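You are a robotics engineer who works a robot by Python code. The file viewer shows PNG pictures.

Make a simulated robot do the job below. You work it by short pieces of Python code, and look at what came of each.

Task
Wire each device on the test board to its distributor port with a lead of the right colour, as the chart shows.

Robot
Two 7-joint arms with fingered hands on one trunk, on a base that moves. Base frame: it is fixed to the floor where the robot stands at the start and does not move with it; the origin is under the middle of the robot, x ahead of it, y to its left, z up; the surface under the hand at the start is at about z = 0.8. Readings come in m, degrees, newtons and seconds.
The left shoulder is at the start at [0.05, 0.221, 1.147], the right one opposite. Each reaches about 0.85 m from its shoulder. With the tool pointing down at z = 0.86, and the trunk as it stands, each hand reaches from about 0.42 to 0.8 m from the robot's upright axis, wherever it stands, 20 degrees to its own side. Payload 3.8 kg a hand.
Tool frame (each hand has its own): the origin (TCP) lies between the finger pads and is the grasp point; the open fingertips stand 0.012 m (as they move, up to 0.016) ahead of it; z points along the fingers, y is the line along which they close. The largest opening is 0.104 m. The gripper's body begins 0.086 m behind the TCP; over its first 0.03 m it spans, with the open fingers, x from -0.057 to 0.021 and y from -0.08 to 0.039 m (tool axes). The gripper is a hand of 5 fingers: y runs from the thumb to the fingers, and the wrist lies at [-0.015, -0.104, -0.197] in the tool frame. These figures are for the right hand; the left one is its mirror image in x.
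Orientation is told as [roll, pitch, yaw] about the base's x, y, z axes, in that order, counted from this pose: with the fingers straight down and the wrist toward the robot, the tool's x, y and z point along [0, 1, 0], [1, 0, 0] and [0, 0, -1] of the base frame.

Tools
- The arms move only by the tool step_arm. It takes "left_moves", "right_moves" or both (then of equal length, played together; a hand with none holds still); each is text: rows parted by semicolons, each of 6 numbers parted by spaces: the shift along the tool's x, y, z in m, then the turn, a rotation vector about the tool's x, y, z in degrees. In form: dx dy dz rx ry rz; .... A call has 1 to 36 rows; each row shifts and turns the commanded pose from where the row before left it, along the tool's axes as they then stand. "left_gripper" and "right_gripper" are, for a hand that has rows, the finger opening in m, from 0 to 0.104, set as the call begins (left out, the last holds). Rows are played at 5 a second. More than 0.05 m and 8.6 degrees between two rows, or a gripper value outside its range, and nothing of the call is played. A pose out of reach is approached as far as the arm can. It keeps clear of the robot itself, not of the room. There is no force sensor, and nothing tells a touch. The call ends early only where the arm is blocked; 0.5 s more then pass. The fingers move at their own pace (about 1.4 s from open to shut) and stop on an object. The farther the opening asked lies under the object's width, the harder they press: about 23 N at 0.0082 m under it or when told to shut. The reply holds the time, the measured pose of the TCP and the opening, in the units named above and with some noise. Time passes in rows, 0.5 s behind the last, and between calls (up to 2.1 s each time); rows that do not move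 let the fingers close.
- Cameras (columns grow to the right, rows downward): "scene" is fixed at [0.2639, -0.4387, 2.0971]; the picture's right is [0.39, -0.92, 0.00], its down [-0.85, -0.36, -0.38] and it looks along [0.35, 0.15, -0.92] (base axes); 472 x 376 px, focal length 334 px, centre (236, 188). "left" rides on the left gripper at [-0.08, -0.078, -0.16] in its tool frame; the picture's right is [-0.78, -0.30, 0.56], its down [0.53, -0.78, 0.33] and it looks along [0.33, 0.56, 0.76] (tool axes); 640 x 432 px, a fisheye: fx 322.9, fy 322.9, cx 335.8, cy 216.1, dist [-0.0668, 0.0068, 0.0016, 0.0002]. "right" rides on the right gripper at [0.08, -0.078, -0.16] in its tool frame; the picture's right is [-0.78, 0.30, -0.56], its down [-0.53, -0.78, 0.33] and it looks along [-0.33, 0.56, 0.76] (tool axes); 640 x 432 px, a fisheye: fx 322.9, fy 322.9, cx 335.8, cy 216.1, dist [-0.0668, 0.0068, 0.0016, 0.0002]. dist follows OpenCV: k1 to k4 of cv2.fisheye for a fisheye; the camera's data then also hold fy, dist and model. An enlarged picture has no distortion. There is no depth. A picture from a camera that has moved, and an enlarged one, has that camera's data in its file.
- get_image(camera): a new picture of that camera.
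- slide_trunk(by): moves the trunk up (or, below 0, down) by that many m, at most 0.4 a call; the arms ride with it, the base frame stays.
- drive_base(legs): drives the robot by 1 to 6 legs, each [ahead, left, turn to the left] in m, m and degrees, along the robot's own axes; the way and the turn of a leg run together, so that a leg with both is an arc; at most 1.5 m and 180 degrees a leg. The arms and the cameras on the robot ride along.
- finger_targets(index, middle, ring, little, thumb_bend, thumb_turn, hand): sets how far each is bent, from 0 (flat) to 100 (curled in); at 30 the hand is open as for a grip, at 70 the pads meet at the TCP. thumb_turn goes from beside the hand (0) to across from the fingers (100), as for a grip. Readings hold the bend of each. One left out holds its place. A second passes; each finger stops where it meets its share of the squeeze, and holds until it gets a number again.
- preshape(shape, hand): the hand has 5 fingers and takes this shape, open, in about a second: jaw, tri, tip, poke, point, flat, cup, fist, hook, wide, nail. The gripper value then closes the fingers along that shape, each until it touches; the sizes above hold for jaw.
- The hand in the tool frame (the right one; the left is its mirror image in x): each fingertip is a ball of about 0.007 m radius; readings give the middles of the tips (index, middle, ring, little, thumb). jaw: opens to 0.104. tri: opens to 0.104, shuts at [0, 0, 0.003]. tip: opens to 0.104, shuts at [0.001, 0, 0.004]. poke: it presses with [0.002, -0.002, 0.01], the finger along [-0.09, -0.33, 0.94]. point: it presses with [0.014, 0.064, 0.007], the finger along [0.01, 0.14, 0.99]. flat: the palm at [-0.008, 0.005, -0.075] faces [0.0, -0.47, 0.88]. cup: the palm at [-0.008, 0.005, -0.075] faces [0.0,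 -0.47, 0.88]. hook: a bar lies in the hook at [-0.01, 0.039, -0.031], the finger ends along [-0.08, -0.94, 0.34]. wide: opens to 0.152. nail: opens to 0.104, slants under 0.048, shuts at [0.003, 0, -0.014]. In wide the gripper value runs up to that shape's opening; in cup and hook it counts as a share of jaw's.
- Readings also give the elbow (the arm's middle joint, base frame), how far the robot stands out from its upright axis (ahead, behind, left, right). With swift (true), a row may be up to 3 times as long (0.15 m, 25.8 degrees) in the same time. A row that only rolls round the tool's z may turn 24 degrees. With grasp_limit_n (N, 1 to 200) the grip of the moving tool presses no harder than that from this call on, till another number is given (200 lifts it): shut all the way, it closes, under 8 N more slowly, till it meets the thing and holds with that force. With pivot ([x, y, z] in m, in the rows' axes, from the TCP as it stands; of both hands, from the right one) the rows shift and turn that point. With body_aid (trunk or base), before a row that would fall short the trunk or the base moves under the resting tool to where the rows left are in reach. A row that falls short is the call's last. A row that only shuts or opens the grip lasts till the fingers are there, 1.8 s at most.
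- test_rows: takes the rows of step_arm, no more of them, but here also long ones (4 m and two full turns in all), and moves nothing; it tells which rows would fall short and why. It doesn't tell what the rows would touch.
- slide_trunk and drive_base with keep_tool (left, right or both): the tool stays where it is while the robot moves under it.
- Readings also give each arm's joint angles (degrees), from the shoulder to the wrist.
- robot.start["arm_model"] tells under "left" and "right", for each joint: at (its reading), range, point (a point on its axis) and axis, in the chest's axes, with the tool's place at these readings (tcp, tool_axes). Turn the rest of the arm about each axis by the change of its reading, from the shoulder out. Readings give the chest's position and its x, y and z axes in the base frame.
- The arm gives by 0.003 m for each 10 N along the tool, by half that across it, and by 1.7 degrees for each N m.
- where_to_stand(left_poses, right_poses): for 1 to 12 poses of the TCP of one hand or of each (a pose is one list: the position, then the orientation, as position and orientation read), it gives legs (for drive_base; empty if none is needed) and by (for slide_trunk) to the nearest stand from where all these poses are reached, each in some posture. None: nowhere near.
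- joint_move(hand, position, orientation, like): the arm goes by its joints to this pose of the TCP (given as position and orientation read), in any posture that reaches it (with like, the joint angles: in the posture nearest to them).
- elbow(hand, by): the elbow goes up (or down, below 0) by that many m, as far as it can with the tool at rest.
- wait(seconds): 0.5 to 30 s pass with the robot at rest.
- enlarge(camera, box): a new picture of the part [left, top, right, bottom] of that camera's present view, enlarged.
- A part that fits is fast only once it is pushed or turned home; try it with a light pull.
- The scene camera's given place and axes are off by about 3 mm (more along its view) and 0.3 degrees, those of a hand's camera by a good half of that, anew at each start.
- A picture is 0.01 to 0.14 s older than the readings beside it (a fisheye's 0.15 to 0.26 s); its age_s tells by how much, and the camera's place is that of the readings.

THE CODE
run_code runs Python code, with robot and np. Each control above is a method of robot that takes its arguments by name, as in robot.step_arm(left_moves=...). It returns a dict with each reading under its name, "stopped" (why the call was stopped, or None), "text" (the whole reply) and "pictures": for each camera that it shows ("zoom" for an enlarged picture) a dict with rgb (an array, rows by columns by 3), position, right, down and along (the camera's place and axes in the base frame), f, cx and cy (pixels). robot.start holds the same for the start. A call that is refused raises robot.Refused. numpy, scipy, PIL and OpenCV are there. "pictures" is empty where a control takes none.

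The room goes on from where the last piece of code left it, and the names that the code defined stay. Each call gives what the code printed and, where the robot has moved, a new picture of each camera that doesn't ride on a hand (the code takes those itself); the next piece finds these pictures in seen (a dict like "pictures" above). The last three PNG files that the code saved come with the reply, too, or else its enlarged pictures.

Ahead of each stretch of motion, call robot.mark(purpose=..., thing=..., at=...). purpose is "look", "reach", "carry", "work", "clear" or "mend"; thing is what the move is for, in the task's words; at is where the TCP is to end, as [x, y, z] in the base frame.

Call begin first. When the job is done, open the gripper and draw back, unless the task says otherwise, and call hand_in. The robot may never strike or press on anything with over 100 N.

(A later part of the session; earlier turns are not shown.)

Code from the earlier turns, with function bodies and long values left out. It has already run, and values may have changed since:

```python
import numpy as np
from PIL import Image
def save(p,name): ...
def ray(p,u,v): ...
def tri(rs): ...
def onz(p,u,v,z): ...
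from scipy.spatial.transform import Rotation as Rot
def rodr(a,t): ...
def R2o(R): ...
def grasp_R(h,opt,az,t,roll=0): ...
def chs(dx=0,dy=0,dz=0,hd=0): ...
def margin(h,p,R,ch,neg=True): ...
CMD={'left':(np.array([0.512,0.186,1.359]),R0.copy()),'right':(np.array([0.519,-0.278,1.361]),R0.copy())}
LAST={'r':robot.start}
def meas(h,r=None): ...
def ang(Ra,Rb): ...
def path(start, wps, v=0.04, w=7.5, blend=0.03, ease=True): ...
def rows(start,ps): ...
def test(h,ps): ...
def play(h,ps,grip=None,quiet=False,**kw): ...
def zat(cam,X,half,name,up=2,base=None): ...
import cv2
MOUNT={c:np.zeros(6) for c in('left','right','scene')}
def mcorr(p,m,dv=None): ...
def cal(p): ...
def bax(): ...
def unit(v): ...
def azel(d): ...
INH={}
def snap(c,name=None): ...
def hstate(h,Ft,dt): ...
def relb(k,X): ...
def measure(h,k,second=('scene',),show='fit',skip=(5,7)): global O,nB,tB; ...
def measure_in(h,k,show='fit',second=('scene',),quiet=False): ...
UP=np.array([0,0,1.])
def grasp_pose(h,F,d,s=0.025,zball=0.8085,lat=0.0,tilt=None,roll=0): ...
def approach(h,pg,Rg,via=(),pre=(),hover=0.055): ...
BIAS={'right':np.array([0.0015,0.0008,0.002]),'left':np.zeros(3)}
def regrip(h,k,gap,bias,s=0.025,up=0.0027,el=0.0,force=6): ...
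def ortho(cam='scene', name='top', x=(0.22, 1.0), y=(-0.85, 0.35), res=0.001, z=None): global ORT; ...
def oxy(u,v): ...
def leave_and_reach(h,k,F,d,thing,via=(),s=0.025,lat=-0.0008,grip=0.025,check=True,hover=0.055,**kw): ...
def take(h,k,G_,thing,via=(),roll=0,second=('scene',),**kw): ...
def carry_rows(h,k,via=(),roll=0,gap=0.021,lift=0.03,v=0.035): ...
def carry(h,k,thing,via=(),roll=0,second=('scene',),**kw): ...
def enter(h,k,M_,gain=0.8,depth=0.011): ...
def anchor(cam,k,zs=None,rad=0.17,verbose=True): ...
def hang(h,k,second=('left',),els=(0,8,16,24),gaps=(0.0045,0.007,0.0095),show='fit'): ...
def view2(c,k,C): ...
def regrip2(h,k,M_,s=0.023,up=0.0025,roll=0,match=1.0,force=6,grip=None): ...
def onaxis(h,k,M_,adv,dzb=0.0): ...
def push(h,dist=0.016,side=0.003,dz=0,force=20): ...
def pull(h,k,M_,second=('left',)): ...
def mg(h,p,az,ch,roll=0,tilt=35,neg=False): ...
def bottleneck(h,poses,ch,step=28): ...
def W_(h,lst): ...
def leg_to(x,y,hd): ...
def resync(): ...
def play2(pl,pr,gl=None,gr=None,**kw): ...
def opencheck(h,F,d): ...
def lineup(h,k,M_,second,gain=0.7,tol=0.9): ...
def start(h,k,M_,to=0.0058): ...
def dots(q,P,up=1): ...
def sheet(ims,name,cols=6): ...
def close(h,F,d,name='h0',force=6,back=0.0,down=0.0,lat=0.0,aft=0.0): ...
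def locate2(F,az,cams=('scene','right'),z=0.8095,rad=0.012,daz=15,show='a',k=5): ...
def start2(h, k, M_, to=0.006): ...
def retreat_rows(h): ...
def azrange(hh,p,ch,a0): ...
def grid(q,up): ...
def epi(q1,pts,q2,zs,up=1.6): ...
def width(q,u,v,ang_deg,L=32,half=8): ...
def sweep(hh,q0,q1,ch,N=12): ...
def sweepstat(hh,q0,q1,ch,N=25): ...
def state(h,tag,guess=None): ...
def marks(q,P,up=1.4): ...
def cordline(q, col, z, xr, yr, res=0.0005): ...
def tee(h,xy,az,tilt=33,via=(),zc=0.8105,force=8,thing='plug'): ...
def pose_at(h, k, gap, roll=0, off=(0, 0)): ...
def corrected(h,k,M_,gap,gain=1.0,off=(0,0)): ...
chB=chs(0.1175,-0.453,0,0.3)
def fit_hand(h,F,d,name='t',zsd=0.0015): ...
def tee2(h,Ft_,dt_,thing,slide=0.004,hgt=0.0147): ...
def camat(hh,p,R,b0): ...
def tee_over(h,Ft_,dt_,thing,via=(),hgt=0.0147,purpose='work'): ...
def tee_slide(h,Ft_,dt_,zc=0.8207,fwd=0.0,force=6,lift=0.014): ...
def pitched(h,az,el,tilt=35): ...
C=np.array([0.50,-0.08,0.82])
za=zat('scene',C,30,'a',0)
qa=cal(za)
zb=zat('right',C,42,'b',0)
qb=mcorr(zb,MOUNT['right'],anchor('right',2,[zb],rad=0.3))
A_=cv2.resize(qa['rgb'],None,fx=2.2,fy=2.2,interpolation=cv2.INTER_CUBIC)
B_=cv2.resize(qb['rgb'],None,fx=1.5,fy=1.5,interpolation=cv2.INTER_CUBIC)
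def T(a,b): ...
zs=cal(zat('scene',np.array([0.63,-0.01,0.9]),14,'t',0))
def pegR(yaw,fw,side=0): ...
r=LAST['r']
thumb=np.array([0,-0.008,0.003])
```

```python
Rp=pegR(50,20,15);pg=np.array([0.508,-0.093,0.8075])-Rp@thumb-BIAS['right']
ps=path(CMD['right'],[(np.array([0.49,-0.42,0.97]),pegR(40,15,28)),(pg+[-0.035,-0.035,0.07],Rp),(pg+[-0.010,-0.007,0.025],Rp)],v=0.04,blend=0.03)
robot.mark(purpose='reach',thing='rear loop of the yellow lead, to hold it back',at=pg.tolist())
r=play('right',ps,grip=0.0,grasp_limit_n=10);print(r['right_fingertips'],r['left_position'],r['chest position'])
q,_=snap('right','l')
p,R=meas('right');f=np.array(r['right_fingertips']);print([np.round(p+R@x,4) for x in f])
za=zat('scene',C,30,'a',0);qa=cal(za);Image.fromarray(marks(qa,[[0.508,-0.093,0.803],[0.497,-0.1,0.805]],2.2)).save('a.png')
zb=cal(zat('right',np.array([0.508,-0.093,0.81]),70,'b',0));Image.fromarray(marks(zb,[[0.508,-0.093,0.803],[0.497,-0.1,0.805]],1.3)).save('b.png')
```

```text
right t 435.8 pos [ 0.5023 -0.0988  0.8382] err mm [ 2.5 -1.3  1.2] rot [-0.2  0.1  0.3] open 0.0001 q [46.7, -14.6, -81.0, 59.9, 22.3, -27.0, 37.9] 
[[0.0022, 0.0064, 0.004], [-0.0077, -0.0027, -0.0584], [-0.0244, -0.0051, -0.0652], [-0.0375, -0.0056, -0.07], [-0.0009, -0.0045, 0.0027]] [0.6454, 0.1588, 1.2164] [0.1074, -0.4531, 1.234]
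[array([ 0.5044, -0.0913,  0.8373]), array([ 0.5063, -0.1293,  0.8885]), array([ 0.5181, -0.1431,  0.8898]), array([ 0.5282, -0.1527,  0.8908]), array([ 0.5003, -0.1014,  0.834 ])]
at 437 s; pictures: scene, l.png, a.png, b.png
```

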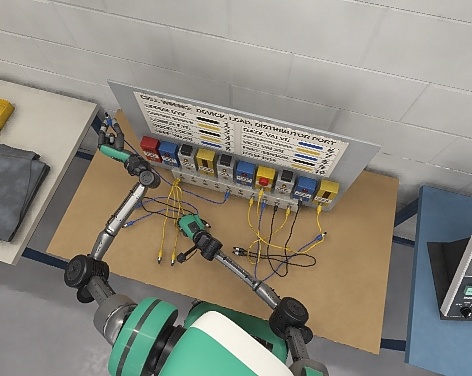

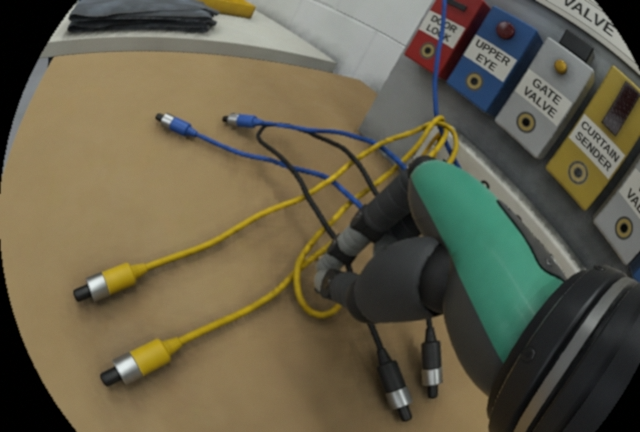

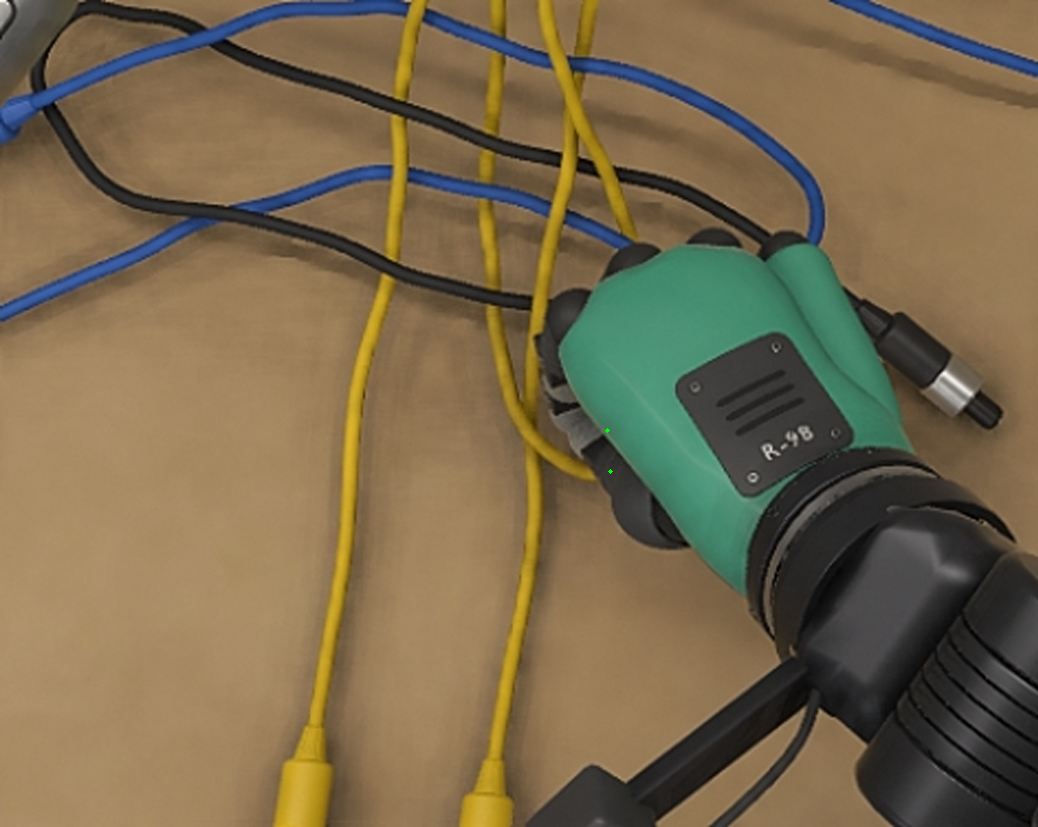

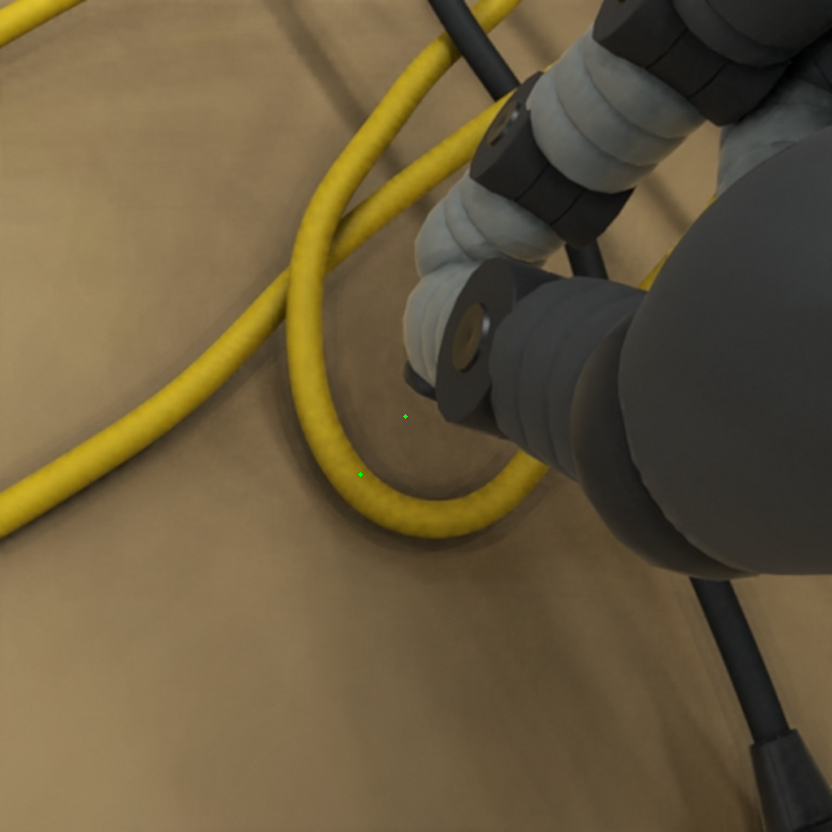

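```python
p0,_=CMD['right'];pg=p0+[0.0087,0.009,-0.0262];u=unit(np.array([-0.72,-0.69,0]))
play('right',[(p0+[0.006,0.006,-0.010],Rp),(pg+0.005*UP,Rp),(pg,Rp),(pg,Rp)],quiet=True);print(meas('right')[0],pg)
robot.mark(purpose='work',thing='yellow lead, drawn off the blue cord',at=(pg+0.08*u).tolist())
r=play('right',[(pg+s*u,Rp) for s in(0.005,0.015,0.028,0.042,0.056,0.07,0.08)])
q,_=snap('right','l');im=state('left','up')
z2=zat('scene',np.array([0.52,-0.06,0.84]),50,'b',0);Image.fromarray(cv2.resize(z2['rgb'],None,fx=2.2,fy=2.2,interpolation=cv2.INTER_CUBIC)).save('a.png')
```

```text
[ 0.5097 -0.0882  0.8133] [ 0.5085 -0.0885  0.8108]
right t 440.7 pos [ 0.4527 -0.1433  0.8133] err mm [2.  0.6 2.5] rot [ 0.  -0.1  0.3] open 0.0001 q [44.9, -3.1, -89.4, 76.6, 7.5, -29.7, 57.0] 
up s 21.3 up 5.9 lat -2.9 | pitch 7.3 yaw -2.7 | F(d,u,y) [22.3  5.8 -3.9] ql 0.60 z 1.2162 cmd 1.2150 [-0.0014  0.0081  0.0039] [ 0.0013 -0.0129  0.0042]
at 441 s; pictures: scene, l.png, a.png
```

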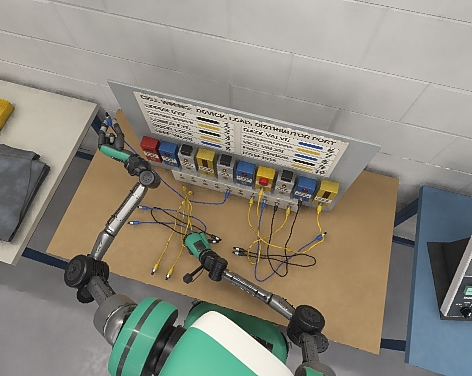

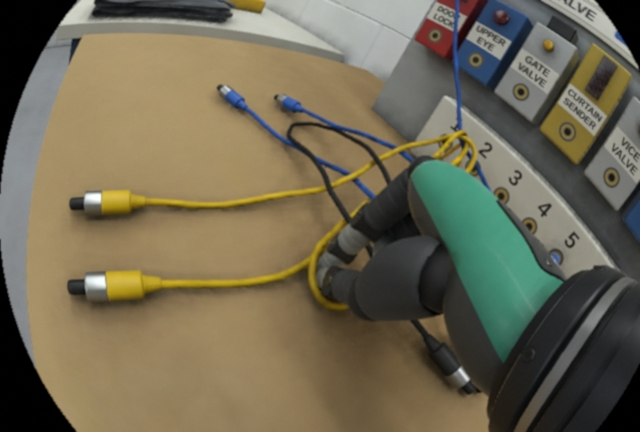

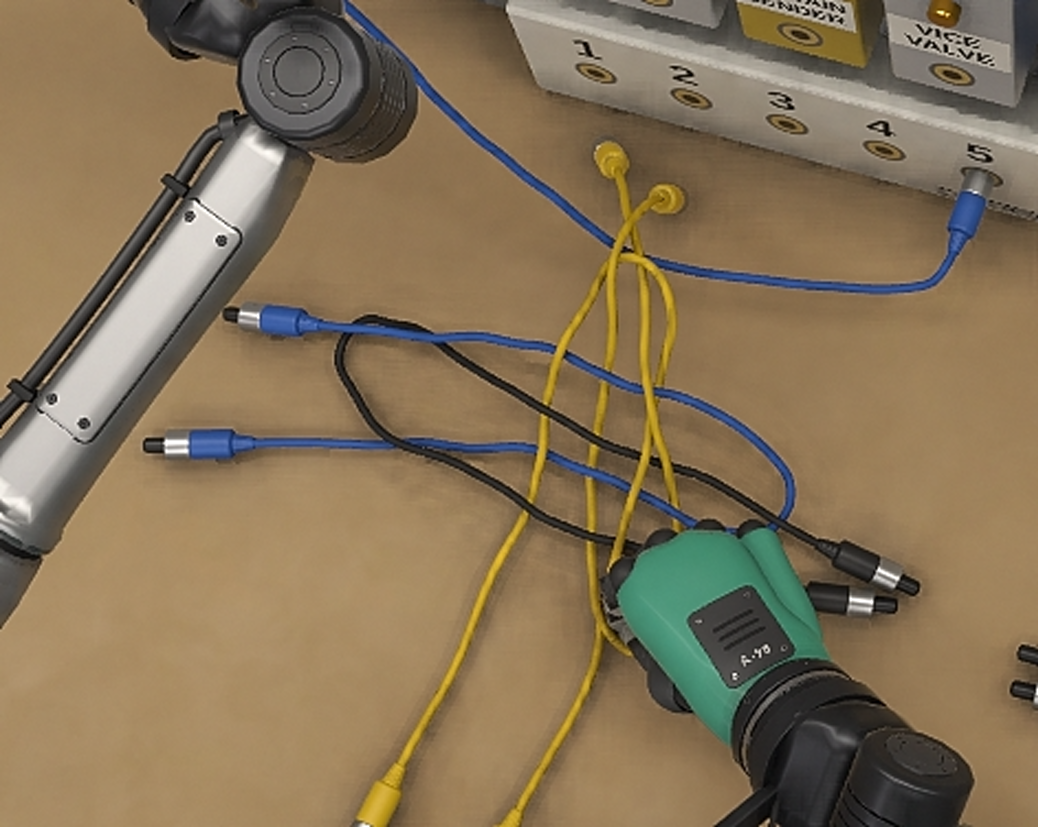

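```python
ps=path(CMD['left'],[(np.array([0.65,0.075,1.328]),pitched('left',35,72))],v=0.02,w=6);tx=test('left',ps)['text'];print(len(ps),tx)
if tx.startswith('every'):
    robot.mark(purpose='work',thing='blue cord, drawn out from under the yellow ends',at=ps[-1][0].tolist())
    r=play('left',ps,grip=0.0,grasp_limit_n=10);print(meas('right')[0])
    q,_=snap('right','l');im=state('left','up')
    z2=zat('scene',np.array([0.52,-0.06,0.84]),55,'b',0);Image.fromarray(cv2.resize(z2['rgb'],None,fx=2.2,fy=2.2,interpolation=cv2.INTER_CUBIC)).save('a.png')
```

```text
9 every row is in reach
left fingertips at the last pose, as now bent (base frame): [[0.648, 0.082, 1.331], [0.607, 0.041, 1.304], [0.607, 0.039, 1.286], [0.607, 0.037, 1.273], [0.661, 0.064, 1.329]]
left t 443.6 pos [0.6497 0.0714 1.3301] err mm [-0.3 -3.6  2.1] rot [ 0.2  0.2 -0.1] open 0.0033 q [43.9, 52.0, -21.0, 104.5, 138.6, 92.5, -21.1] 
[ 0.4524 -0.1434  0.8133]
up s 21.0 up 8.9 lat -1.8 | pitch 6.8 yaw -3.9 | F(d,u,y) [21.6  8.5 -3.2] ql 0.63 z 1.3301 cmd 1.3280 [-0.0014  0.0077  0.0049] [ 0.0013 -0.012   0.0028]
at 445 s; pictures: scene, l.png, a.png
```

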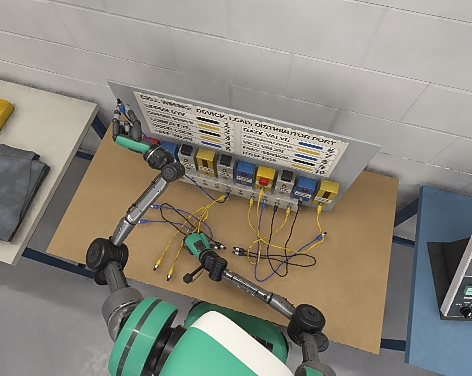

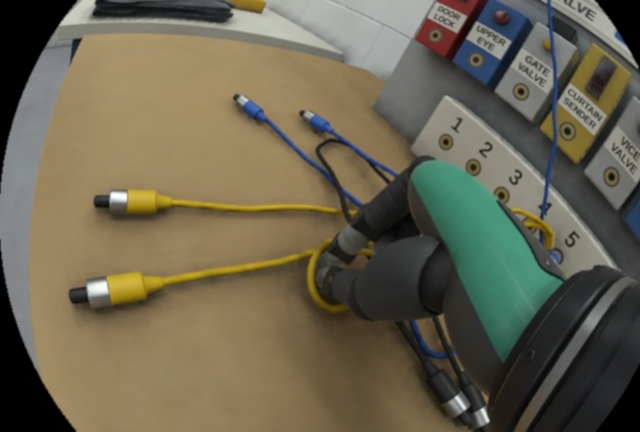

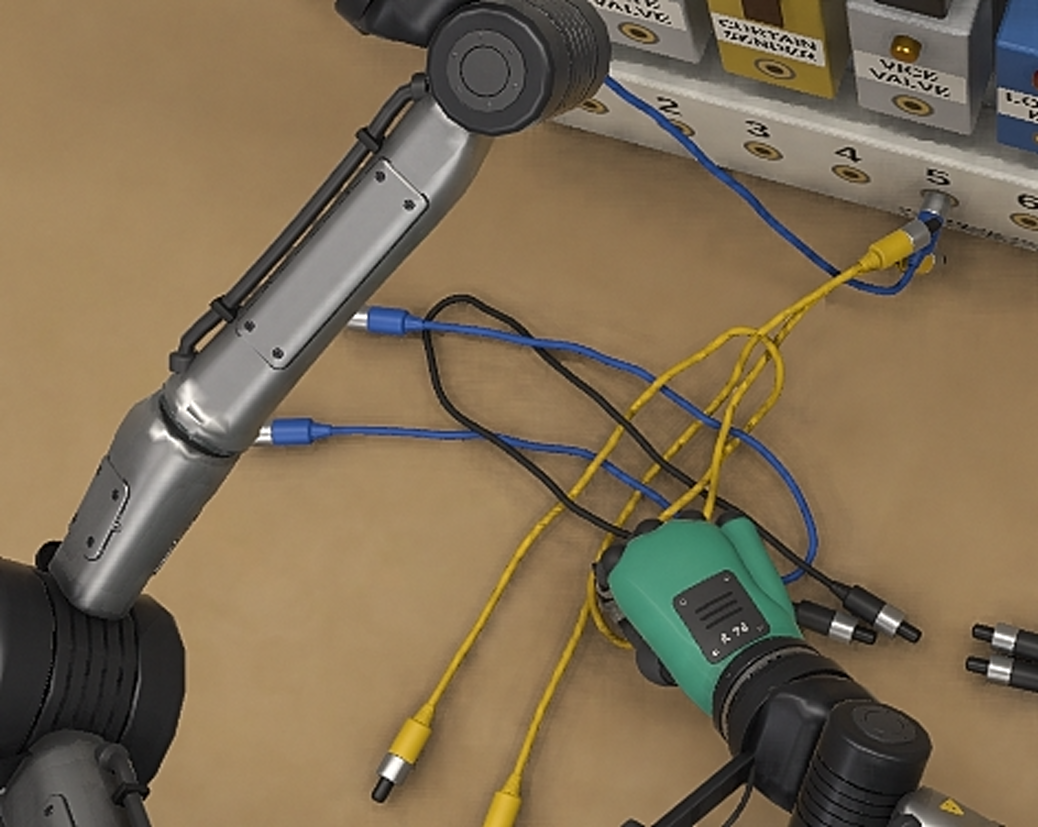

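```python
Hk=np.array([0.635,-0.19,0.87])
za=zat('scene',Hk,16,'a',0);qa=cal(za);A_=cv2.resize(qa['rgb'],None,fx=2,fy=2,interpolation=cv2.INTER_CUBIC);Image.fromarray(A_).save('a.png')
zb=zat('right',Hk,70,'b',0);qb=cal(zb);save(zb,'b.png');sheet([im],'g')
```

```text
at 445 s; pictures: a.png, b.png, g.png
```

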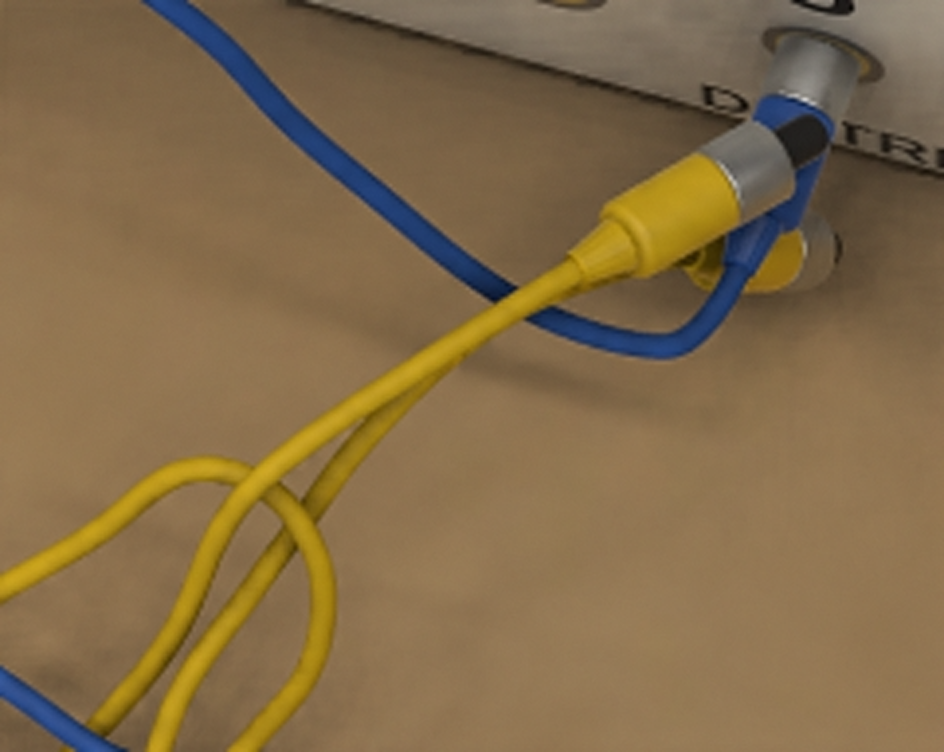

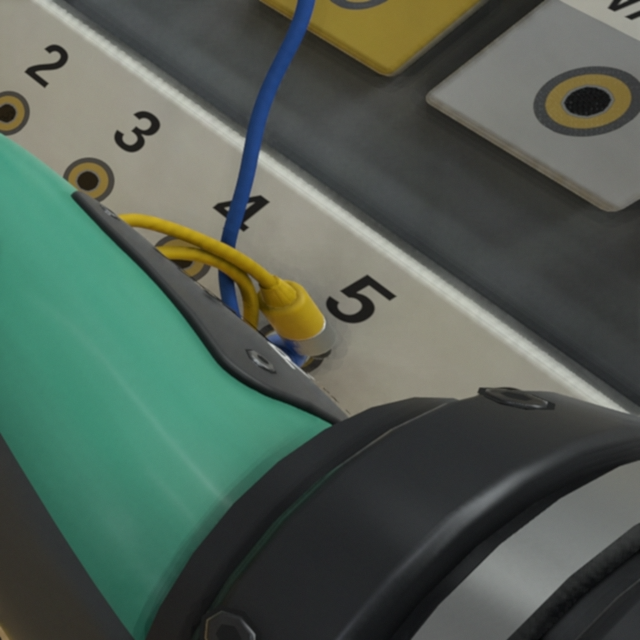

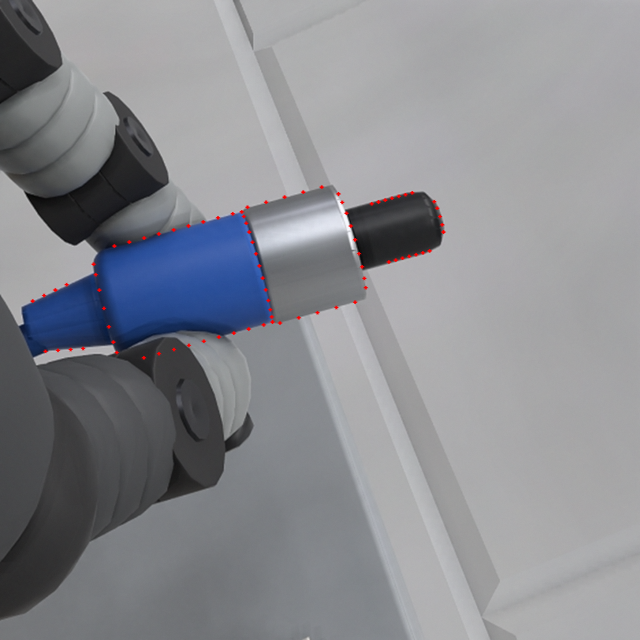

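```python
p0,_=CMD['right'];p1=np.array([0.398,-0.048,p0[2]])
pr=path(CMD['right'],[(p1,pegR(45,20,12))],v=0.018,w=5);tx=test('right',pr)['text'];print(len(pr),tx)
if tx.startswith('every'):
    robot.mark(purpose='work',thing='yellow lead, drawn off the blue cord',at=p1.tolist())
    r=play2([CMD['left']],pr,gl=0.0,gr=0.0,grasp_limit_n=6)
    im=state('left','up');q,_=snap('right','l')
    z2=zat('scene',np.array([0.50,-0.08,0.84]),60,'b',0);Image.fromarray(cv2.resize(z2['rgb'],None,fx=2.2,fy=2.2,interpolation=cv2.INTER_CUBIC)).save('a.png')
```

```text
8 right hand would fall short: row 5, 6, 7, 8 (row 5: the arm would meet the robot's body; short by 0.006 m and 0.0 degrees; no clear posture reaches the last pose from here; it does with the base 0.071 m ahead and 0.071 to the left; with body_aid the robot looks for a place from which the rows are in reach)
right fingertips at the last pose, as now bent (base frame): [[0.402, -0.041, 0.81], [0.398, -0.077, 0.862], [0.408, -0.092, 0.864], [0.416, -0.103, 0.866], [0.398, -0.049, 0.808]]
at 445 s; pictures: scene
```

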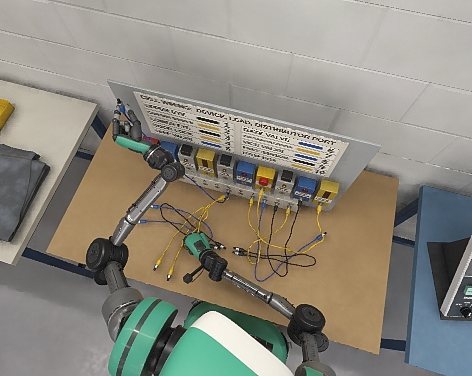

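```python
for xy in[(0.398,-0.048),(0.385,-0.085),(0.372,-0.13)]:
    for yaw,fw,side in[(65,20,15),(80,20,15)]:
        p1=np.r_[xy,p0[2]];pr=path(CMD['right'],[(p1,pegR(yaw,fw,side))],v=0.018,w=5);print(xy,yaw,len(pr),test('right',pr)['text'].split('\n')[0][:170])
```

```text
(0.398, -0.048) 65 8 right hand would fall short: row 7, 8 (row 7: the arm would meet the robot's body; short by 0.017 m and 2.0 degrees; the last pose is in reach with the trunk moved by -0.
(0.398, -0.048) 80 8 right hand would fall short: row 6, 7, 8 (row 6: the arm would meet the robot's body; short by 0.007 m and 2.0 degrees; the last pose is in reach with the trunk moved by 
(0.385, -0.085) 65 6 every row is in reach
(0.385, -0.085) 80 8 every row is in reach
(0.372, -0.13) 65 6 every row is in reach
(0.372, -0.13) 80 8 every row is in reach
at 445 s; pictures: scene
```

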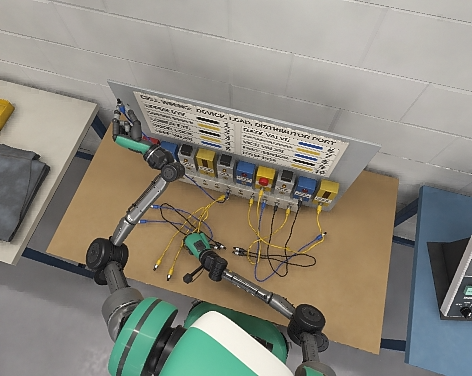

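```python
p1=np.array([0.385,-0.085,p0[2]]);pr=path(CMD['right'],[(p1,pegR(65,20,15))],v=0.018,w=5)
robot.mark(purpose='work',thing='yellow lead, drawn off the blue cord',at=p1.tolist())
r=play2([CMD['left']],pr,gl=0.0,gr=0.0,grasp_limit_n=6)
im=state('left','up');q,_=snap('right','l')
z2=zat('scene',np.array([0.48,-0.08,0.84]),62,'b',0);Image.fromarray(cv2.resize(z2['rgb'],None,fx=2.2,fy=2.2,interpolation=cv2.INTER_CUBIC)).save('a.png')
```

```text
left t 446.9 pos [0.6498 0.0713 1.3301] err mm [-0.2 -3.7  2.1] rot [ 0.3  0.2 -0.1] open 0.0016 q [43.7, 52.1, -21.0, 104.4, 138.5, 92.4, -20.9] 
right t 446.9 pos [ 0.3869 -0.0848  0.8111] err mm [1.9 0.2 0.3] rot [-0.1 -0.4 -0. ] open 0.0001 q [46.8, -13.2, -94.4, 67.2, 27.1, -22.7, 36.8] 
up s 21.4 up 8.2 lat 2.3 | pitch 9.6 yaw 2.9 | F(d,u,y) [21.6  8.9  3.4] ql 0.20 z 1.3301 cmd 1.3280 [-0.0017  0.0027  0.003 ] [ 0.0005 -0.0074  0.0022]
at 447 s; pictures: scene, l.png, a.png
```

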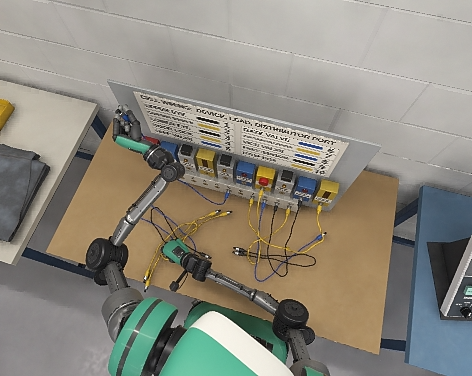

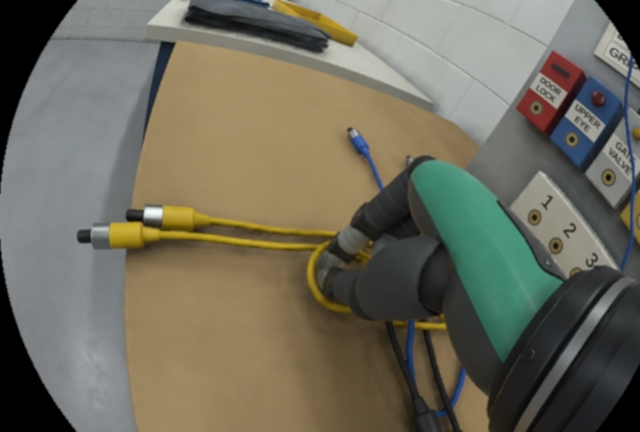

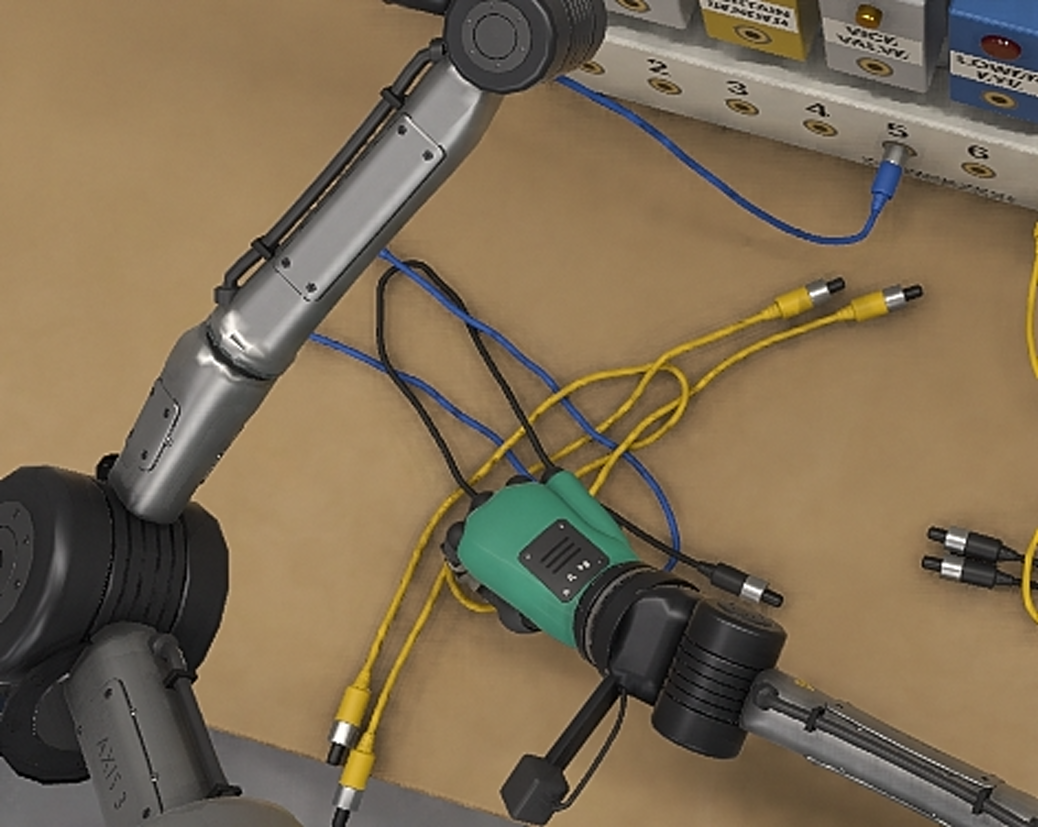

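```python
p,R=meas('left');za=zat('left',p+R@np.array([-0.005,0,-0.01]),100,'a',0);save(za,'a.png')
zs=zat('scene',p,22,'b',0);Image.fromarray(cv2.resize(zs['rgb'],None,fx=2,fy=2,interpolation=cv2.INTER_CUBIC)).save('b.png')
r=LAST['r'];print(r['left_fingertips'],r['left_bend'],r['left_opening'])
ortho(x=(0.20,0.76),y=(-0.42,0.25),res=0.0006,name='top')
```

```text
[[-0.0017, 0.0027, 0.003], [0.0078, -0.0022, -0.059], [0.025, -0.0032, -0.0645], [0.0373, -0.0049, -0.0707], [0.0005, -0.0074, 0.0022]] [71.0, 100.0, 100.0, 100.0, 68.0, 100.0] 0.0016
at 447 s; pictures: a.png, b.png, top.png
```

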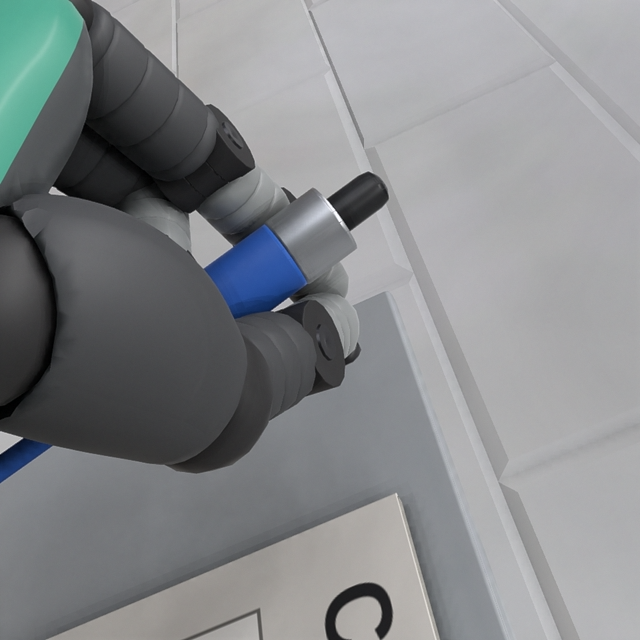

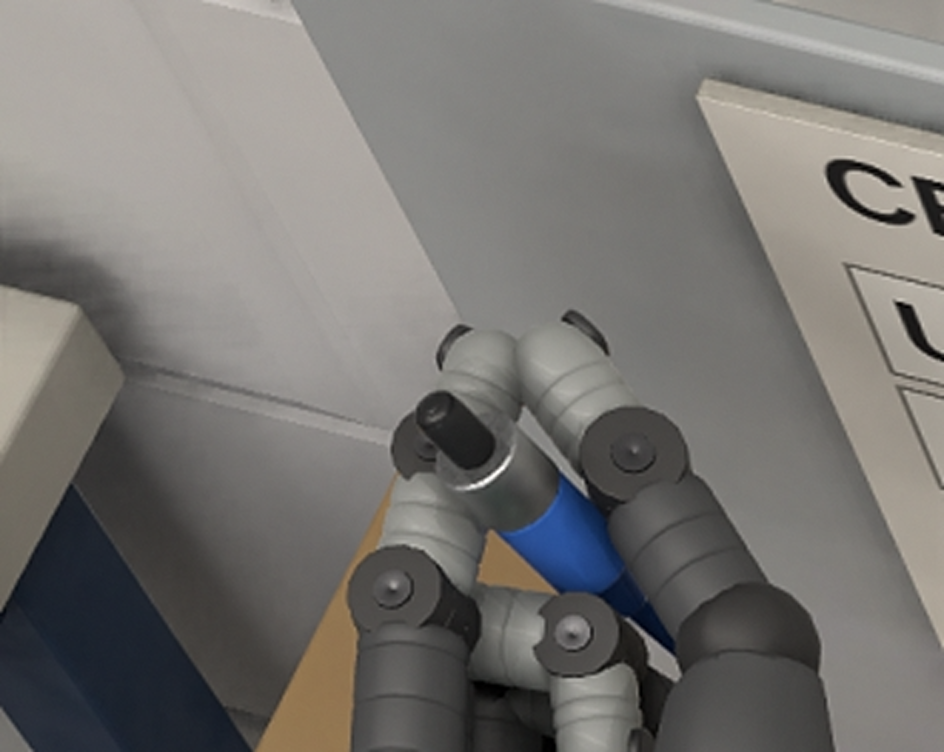

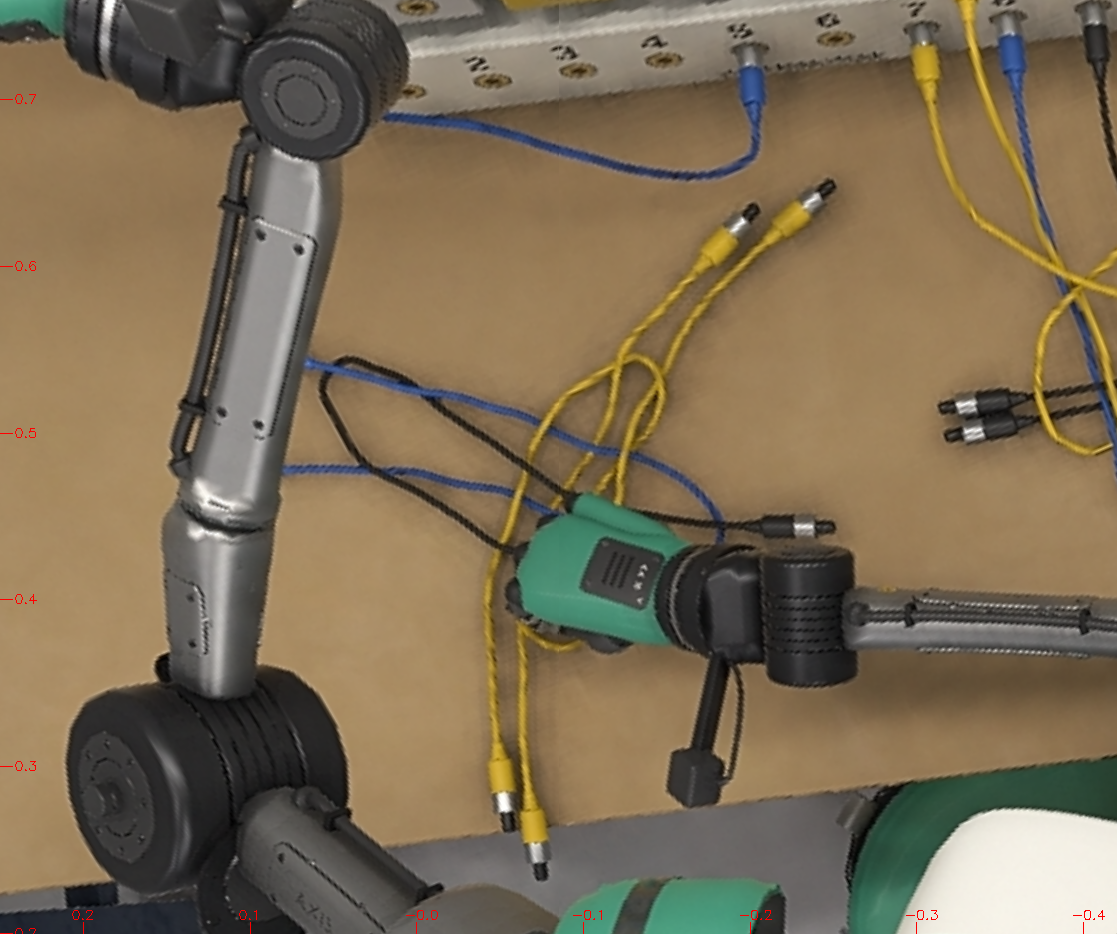

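```python
ortho(x=(0.26,0.82),y=(-0.85,-0.10),res=0.0006,name='top')
for p in[(0.60,-0.30,0.812),(0.42,-0.36,0.812),(0.42,-0.5,0.812),(0.55,-0.5,0.812),(0.62,-0.5,0.812),(0.42,-0.62,0.812),(0.60,-0.66,0.812)]:
    for hh in('left','right'):print(p,hh,[(az,int(mg(hh,p,az,chB))) for az in range(-150,151,30) if mg(hh,p,az,chB)>4])
```

```text
(0.6, -0.3, 0.812) left [(-150, 37), (-120, 64), (-90, 44), (-60, 33), (-30, 35), (0, 23), (30, 18), (60, 14)]
(0.6, -0.3, 0.812) right [(30, 10), (60, 27), (90, 37), (120, 36), (150, 12)]
(0.42, -0.36, 0.812) left [(-150, 39), (-120, 24), (-90, 14), (-60, 10), (-30, 16), (0, 21), (30, 14), (60, 17), (90, 20), (120, 25), (150, 35)]
(0.42, -0.36, 0.812) right [(-150, 20), (30, 20), (60, 30), (90, 25), (120, 31), (150, 46)]
(0.42, -0.5, 0.812) left [(-150, 43), (-120, 28), (-90, 20), (-60, 24), (-30, 25), (0, 7), (120, 11), (150, 29)]
(0.42, -0.5, 0.812) right [(-150, 37), (-120, 25), (-90, 18), (-60, 13), (-30, 12), (0, 16), (30, 22), (60, 13), (90, 14), (120, 24), (150, 39)]
(0.55, -0.5, 0.812) left [(-150, 46), (-120, 52), (-90, 39), (-60, 38), (-30, 25), (0, 10)]
(0.55, -0.5, 0.812) right [(-60, 5), (-30, 13), (0, 17), (30, 33), (60, 29), (90, 33), (120, 48), (150, 55)]
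(0.62, -0.5, 0.812) left [(-150, 22), (-120, 50), (-90, 53), (-60, 44), (-30, 26), (0, 10)]
(0.62, -0.5, 0.812) right [(-30, 11), (0, 22), (30, 34), (60, 41), (90, 47), (120, 61), (150, 31)]
(0.42, -0.62, 0.812) left [(-150, 40), (-120, 40), (-90, 35), (-60, 28), (-30, 10)]
(0.42, -0.62, 0.812) right [(-150, 34), (-120, 25), (-90, 20), (-60, 16), (-30, 13), (0, 20), (30, 10), (60, 8), (90, 15), (120, 27), (150, 41)]
(0.6, -0.66, 0.812) left [(-120, 25), (-90, 26), (-60, 15)]
(0.6, -0.66, 0.812) right [(-60, 15), (-30, 18), (0, 27), (30, 32), (60, 33), (90, 46), (120, 59), (150, 32)]
at 447 s; pictures: top.png
```

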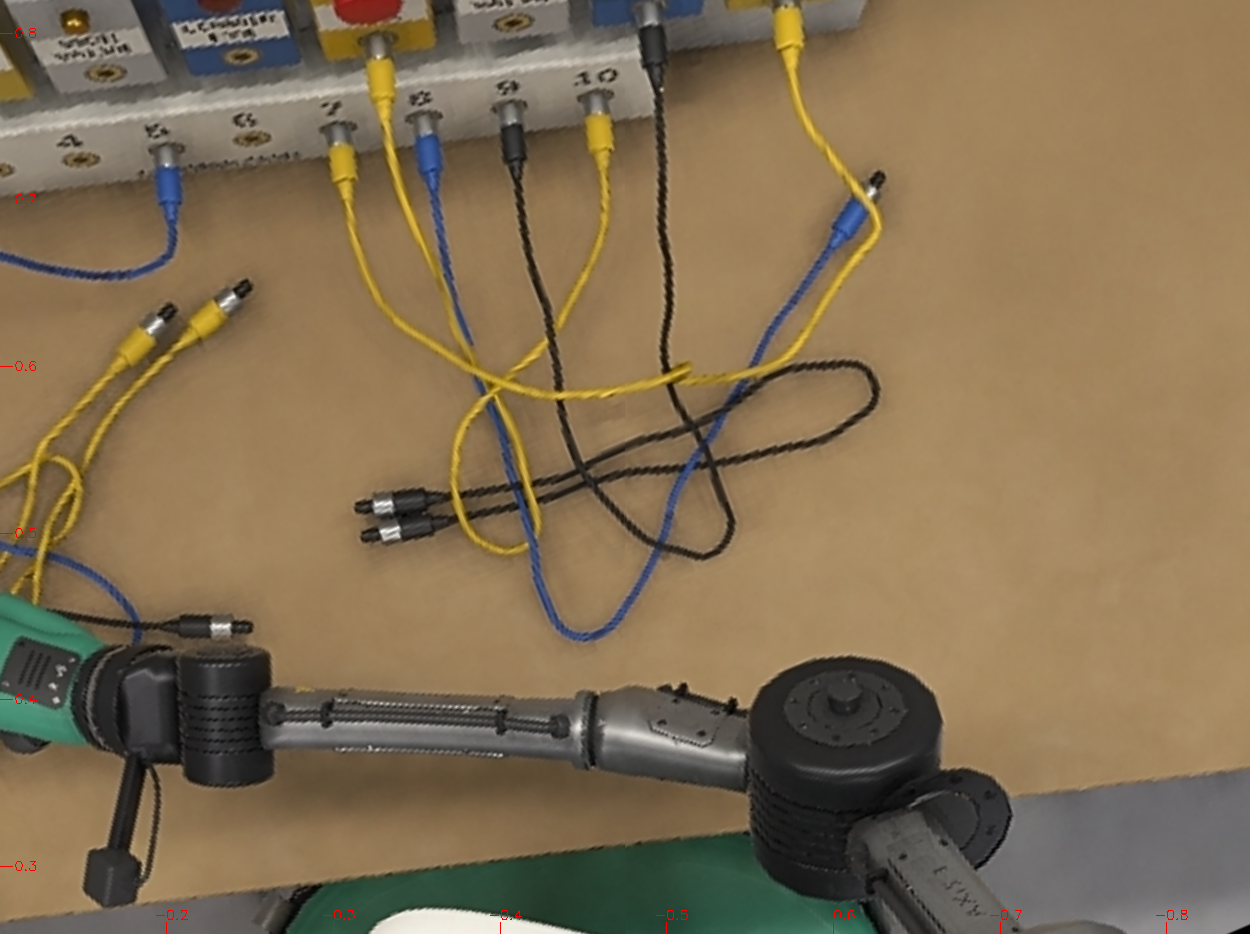

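```python
p0,Ra=CMD['right'];RS=(np.array([0.56,-0.72,0.96]),grasp_R('right','B',115,35,0))
pr=[(p0+[0.002,-0.001,0.004],Ra)]+path((p0+[0.002,-0.001,0.004],Ra),[(p0+[0.012,-0.01,0.05],Ra),(np.array([0.44,-0.25,0.94]),pegR(55,15,22)),(np.array([0.48,-0.52,0.97]),pegR(35,5,32)),RS],v=0.04,blend=0.025)
tx=test('right',pr)['text'];print(len(pr),tx.split('\n')[0])
if tx.startswith('every'):
    robot.mark(purpose='clear',thing='yellow lead',at=RS[0].tolist());r=play('right',pr)
    WL=[(np.array([0.60,0.0,1.18]),pitched('left',-20,64)),(np.array([0.56,-0.12,1.05]),pitched('left',-65,30)),(np.array([0.51,-0.20,0.92]),pitched('left',-85,-10)),(np.array([0.50,-0.215,0.85]),pitched('left',-88,-18))]
    pl=path(CMD['left'],WL,v=0.03,w=6.5,blend=0.04);print(len(pl),test('left',pl)['text'])
    ortho(x=(0.20,0.76),y=(-0.42,0.25),res=0.0006,name='top')
    p,R=meas('left');za=zat('left',p+R@np.array([-0.005,0,-0.01]),100,'a',0);save(za,'a.png')
```

```text
20 every row is in reach
right t 451.7 pos [ 0.561  -0.7193  0.961 ] err mm [1.  0.7 1. ] rot [ 0.1 -0.   0. ] open 0.0001 q [54.4, 81.6, -67.0, 101.3, 127.7, -45.2, -17.6] 
28 every row is in reach
left fingertips at the last pose, as now bent (base frame): [[0.502, -0.217, 0.847], [0.496, -0.19, 0.904], [0.494, -0.172, 0.905], [0.492, -0.159, 0.906], [0.491, -0.215, 0.848]]
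at 452 s; pictures: scene, top.png, a.png
```

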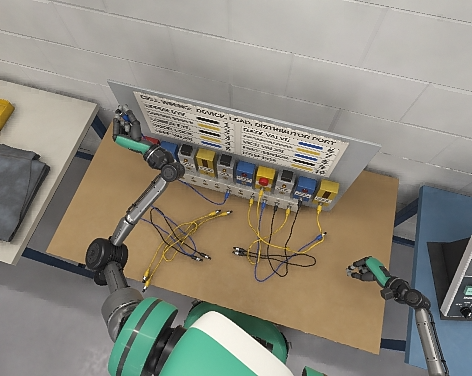

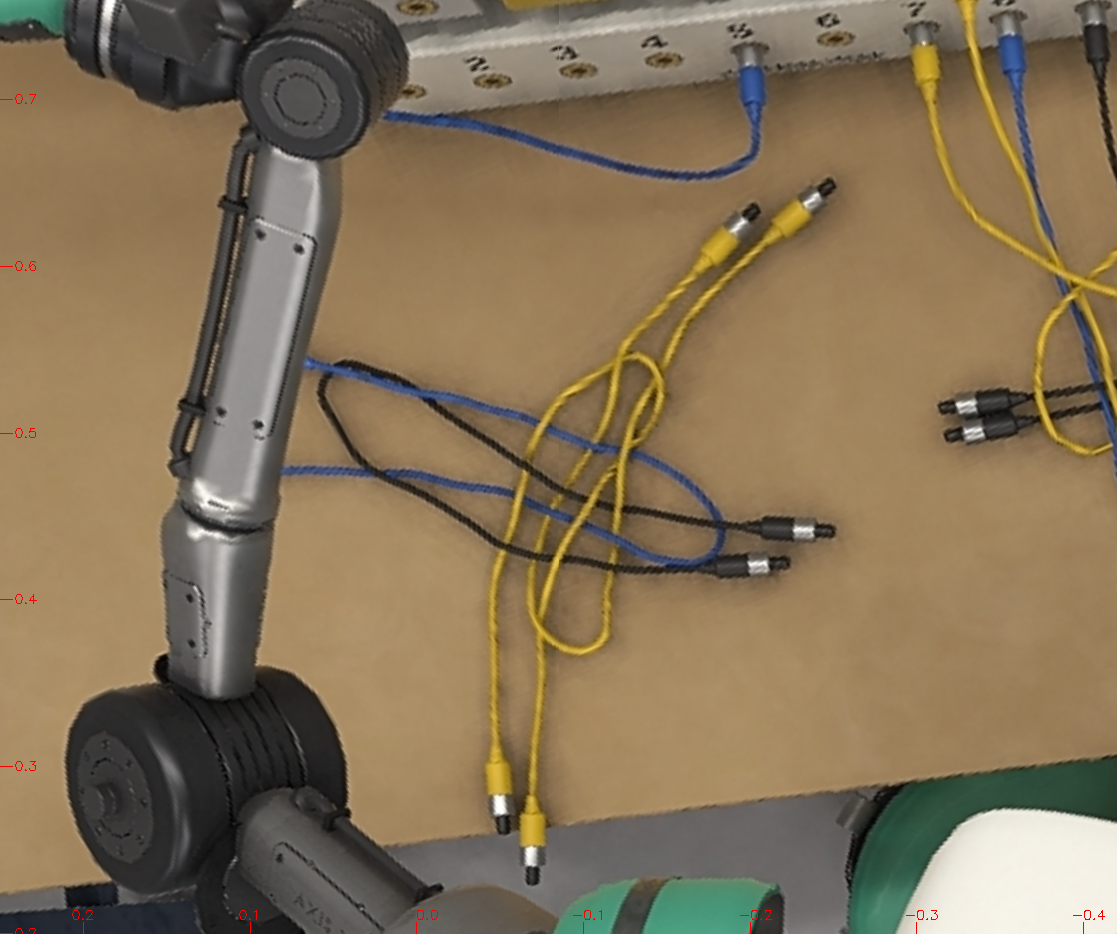

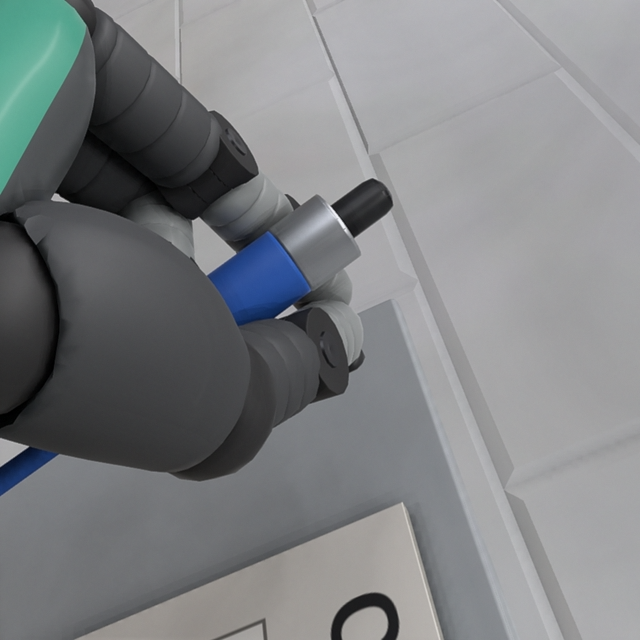

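```python
h='left';INH['left']=(np.array([-0.0205,-0.004,0.0135]),np.array([-np.cos(np.radians(35)),0,np.sin(np.radians(35))]))
pe,Re=pose_at(h,'GRIP',0.021);n,t=bax()
Wx=WL+[(np.array([0.445,-0.215,0.822]),grasp_R(h,'B',-90,34,0)),(np.array([0.47,-0.25,1.0]),grasp_R(h,'B',-90,35,0)),(np.array([0.55,-0.56,1.0]),grasp_R(h,'B',-60,35,0)),(pe-0.06*n-0.03*t,grasp_R(h,'B',-10,35,0)),(pe,Re),(pe+0.023*n,Re)]
def testw(h,W):
    ps=[];st=CMD[h]
    for w in W:
        m=max(1,int(np.ceil(max(np.linalg.norm(w[0]-st[0])/0.15,ang(st[1],w[1])/40))));rv=Rot.from_matrix(st[1].T@w[1]).as_rotvec()
        ps+=[(st[0]+(w[0]-st[0])*(i+1)/m,st[1]@Rot.from_rotvec(rv*(i+1)/m).as_matrix()) for i in range(m)];st=w
    print(len(ps),robot.test_rows(**{h+'_moves':rows(CMD[h],ps)})['text'])
testw(h,Wx)
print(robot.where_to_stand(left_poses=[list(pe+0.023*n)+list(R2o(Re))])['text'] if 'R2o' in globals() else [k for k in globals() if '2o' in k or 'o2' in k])
```

```text
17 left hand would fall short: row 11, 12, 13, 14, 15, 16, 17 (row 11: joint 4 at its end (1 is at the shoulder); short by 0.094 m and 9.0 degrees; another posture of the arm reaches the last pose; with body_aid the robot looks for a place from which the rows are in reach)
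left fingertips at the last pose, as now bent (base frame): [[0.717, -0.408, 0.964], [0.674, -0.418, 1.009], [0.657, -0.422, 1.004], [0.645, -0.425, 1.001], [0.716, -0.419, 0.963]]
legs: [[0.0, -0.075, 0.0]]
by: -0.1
at 452 s; pictures: scene
```

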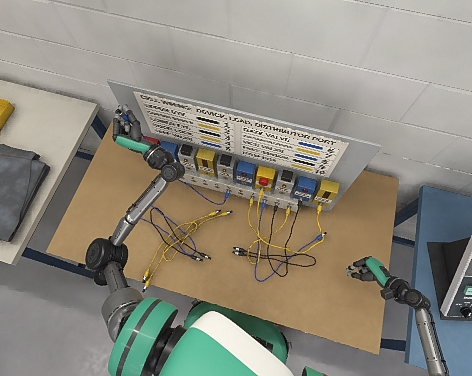

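```python
Wx=WL+[(np.array([0.445,-0.215,0.822]),grasp_R(h,'B',-90,34,0)),(np.array([0.50,-0.30,0.90]),grasp_R(h,'B',-90,35,0)),(np.array([0.57,-0.42,0.98]),grasp_R(h,'B',-80,35,0)),(np.array([0.57,-0.57,0.98]),grasp_R(h,'B',-60,35,0)),(pe-0.06*n-0.03*t,grasp_R(h,'B',-10,35,0)),(pe,Re),(pe+0.023*n,Re)]
testw(h,Wx)
for by,dz in[(-0.453,0),(-0.453,-0.1),(-0.53,0),(-0.53,-0.1),(-0.6,0),(-0.68,0)]:
    ch=chs(0.1175,by,dz,0.3);print(by,dz,[(int(m[0]),None if m[1] is None else np.round(m[1])) for m in(margin(h,pe,Re,ch),margin(h,pe,Re,ch,False))])
```

```text
16 every row is in reach
left fingertips at the last pose, as now bent (base frame): [[0.717, -0.408, 0.964], [0.674, -0.418, 1.009], [0.657, -0.422, 1.004], [0.645, -0.425, 1.001], [0.716, -0.419, 0.963]]
-0.453 0 [(4, array([  42.,  -17.,  -35.,   70.,  -42., -111.,  130.])), (19, array([ 102.,   -4., -123.,   70., -107.,   95.,    2.]))]
-0.453 -0.1 [(0, array([  97.,    4.,  -97.,   74.,   55., -114.,  171.])), (19, array([ 118.,   -4., -125.,   74.,  -93.,   95.,   -2.]))]
-0.53 0 [(9, array([  34.,  -14.,  -24.,   83.,  -50., -105.,  118.])), (21, array([ 105.,   10., -124.,   83., -112.,   93.,    3.]))]
-0.53 -0.1 [(3, array([  42.,  -18.,  -21.,   87.,  -55., -112.,  106.])), (20, array([ 119.,   11., -124.,   87., -101.,   95.,   -2.]))]
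-0.6 0 [(13, array([  30.,   -8.,  -19.,   91.,  -47., -102.,  111.])), (23, array([ 105.,   22., -124.,   91., -118.,   92.,    1.]))]
-0.68 0 [(18, array([ 27.,  -5.,  -9.,  96., -46., -95., 103.])), (23, array([ 102.,   37., -120.,   96., -128.,   91.,   -5.]))]
at 452 s; pictures: scene
```

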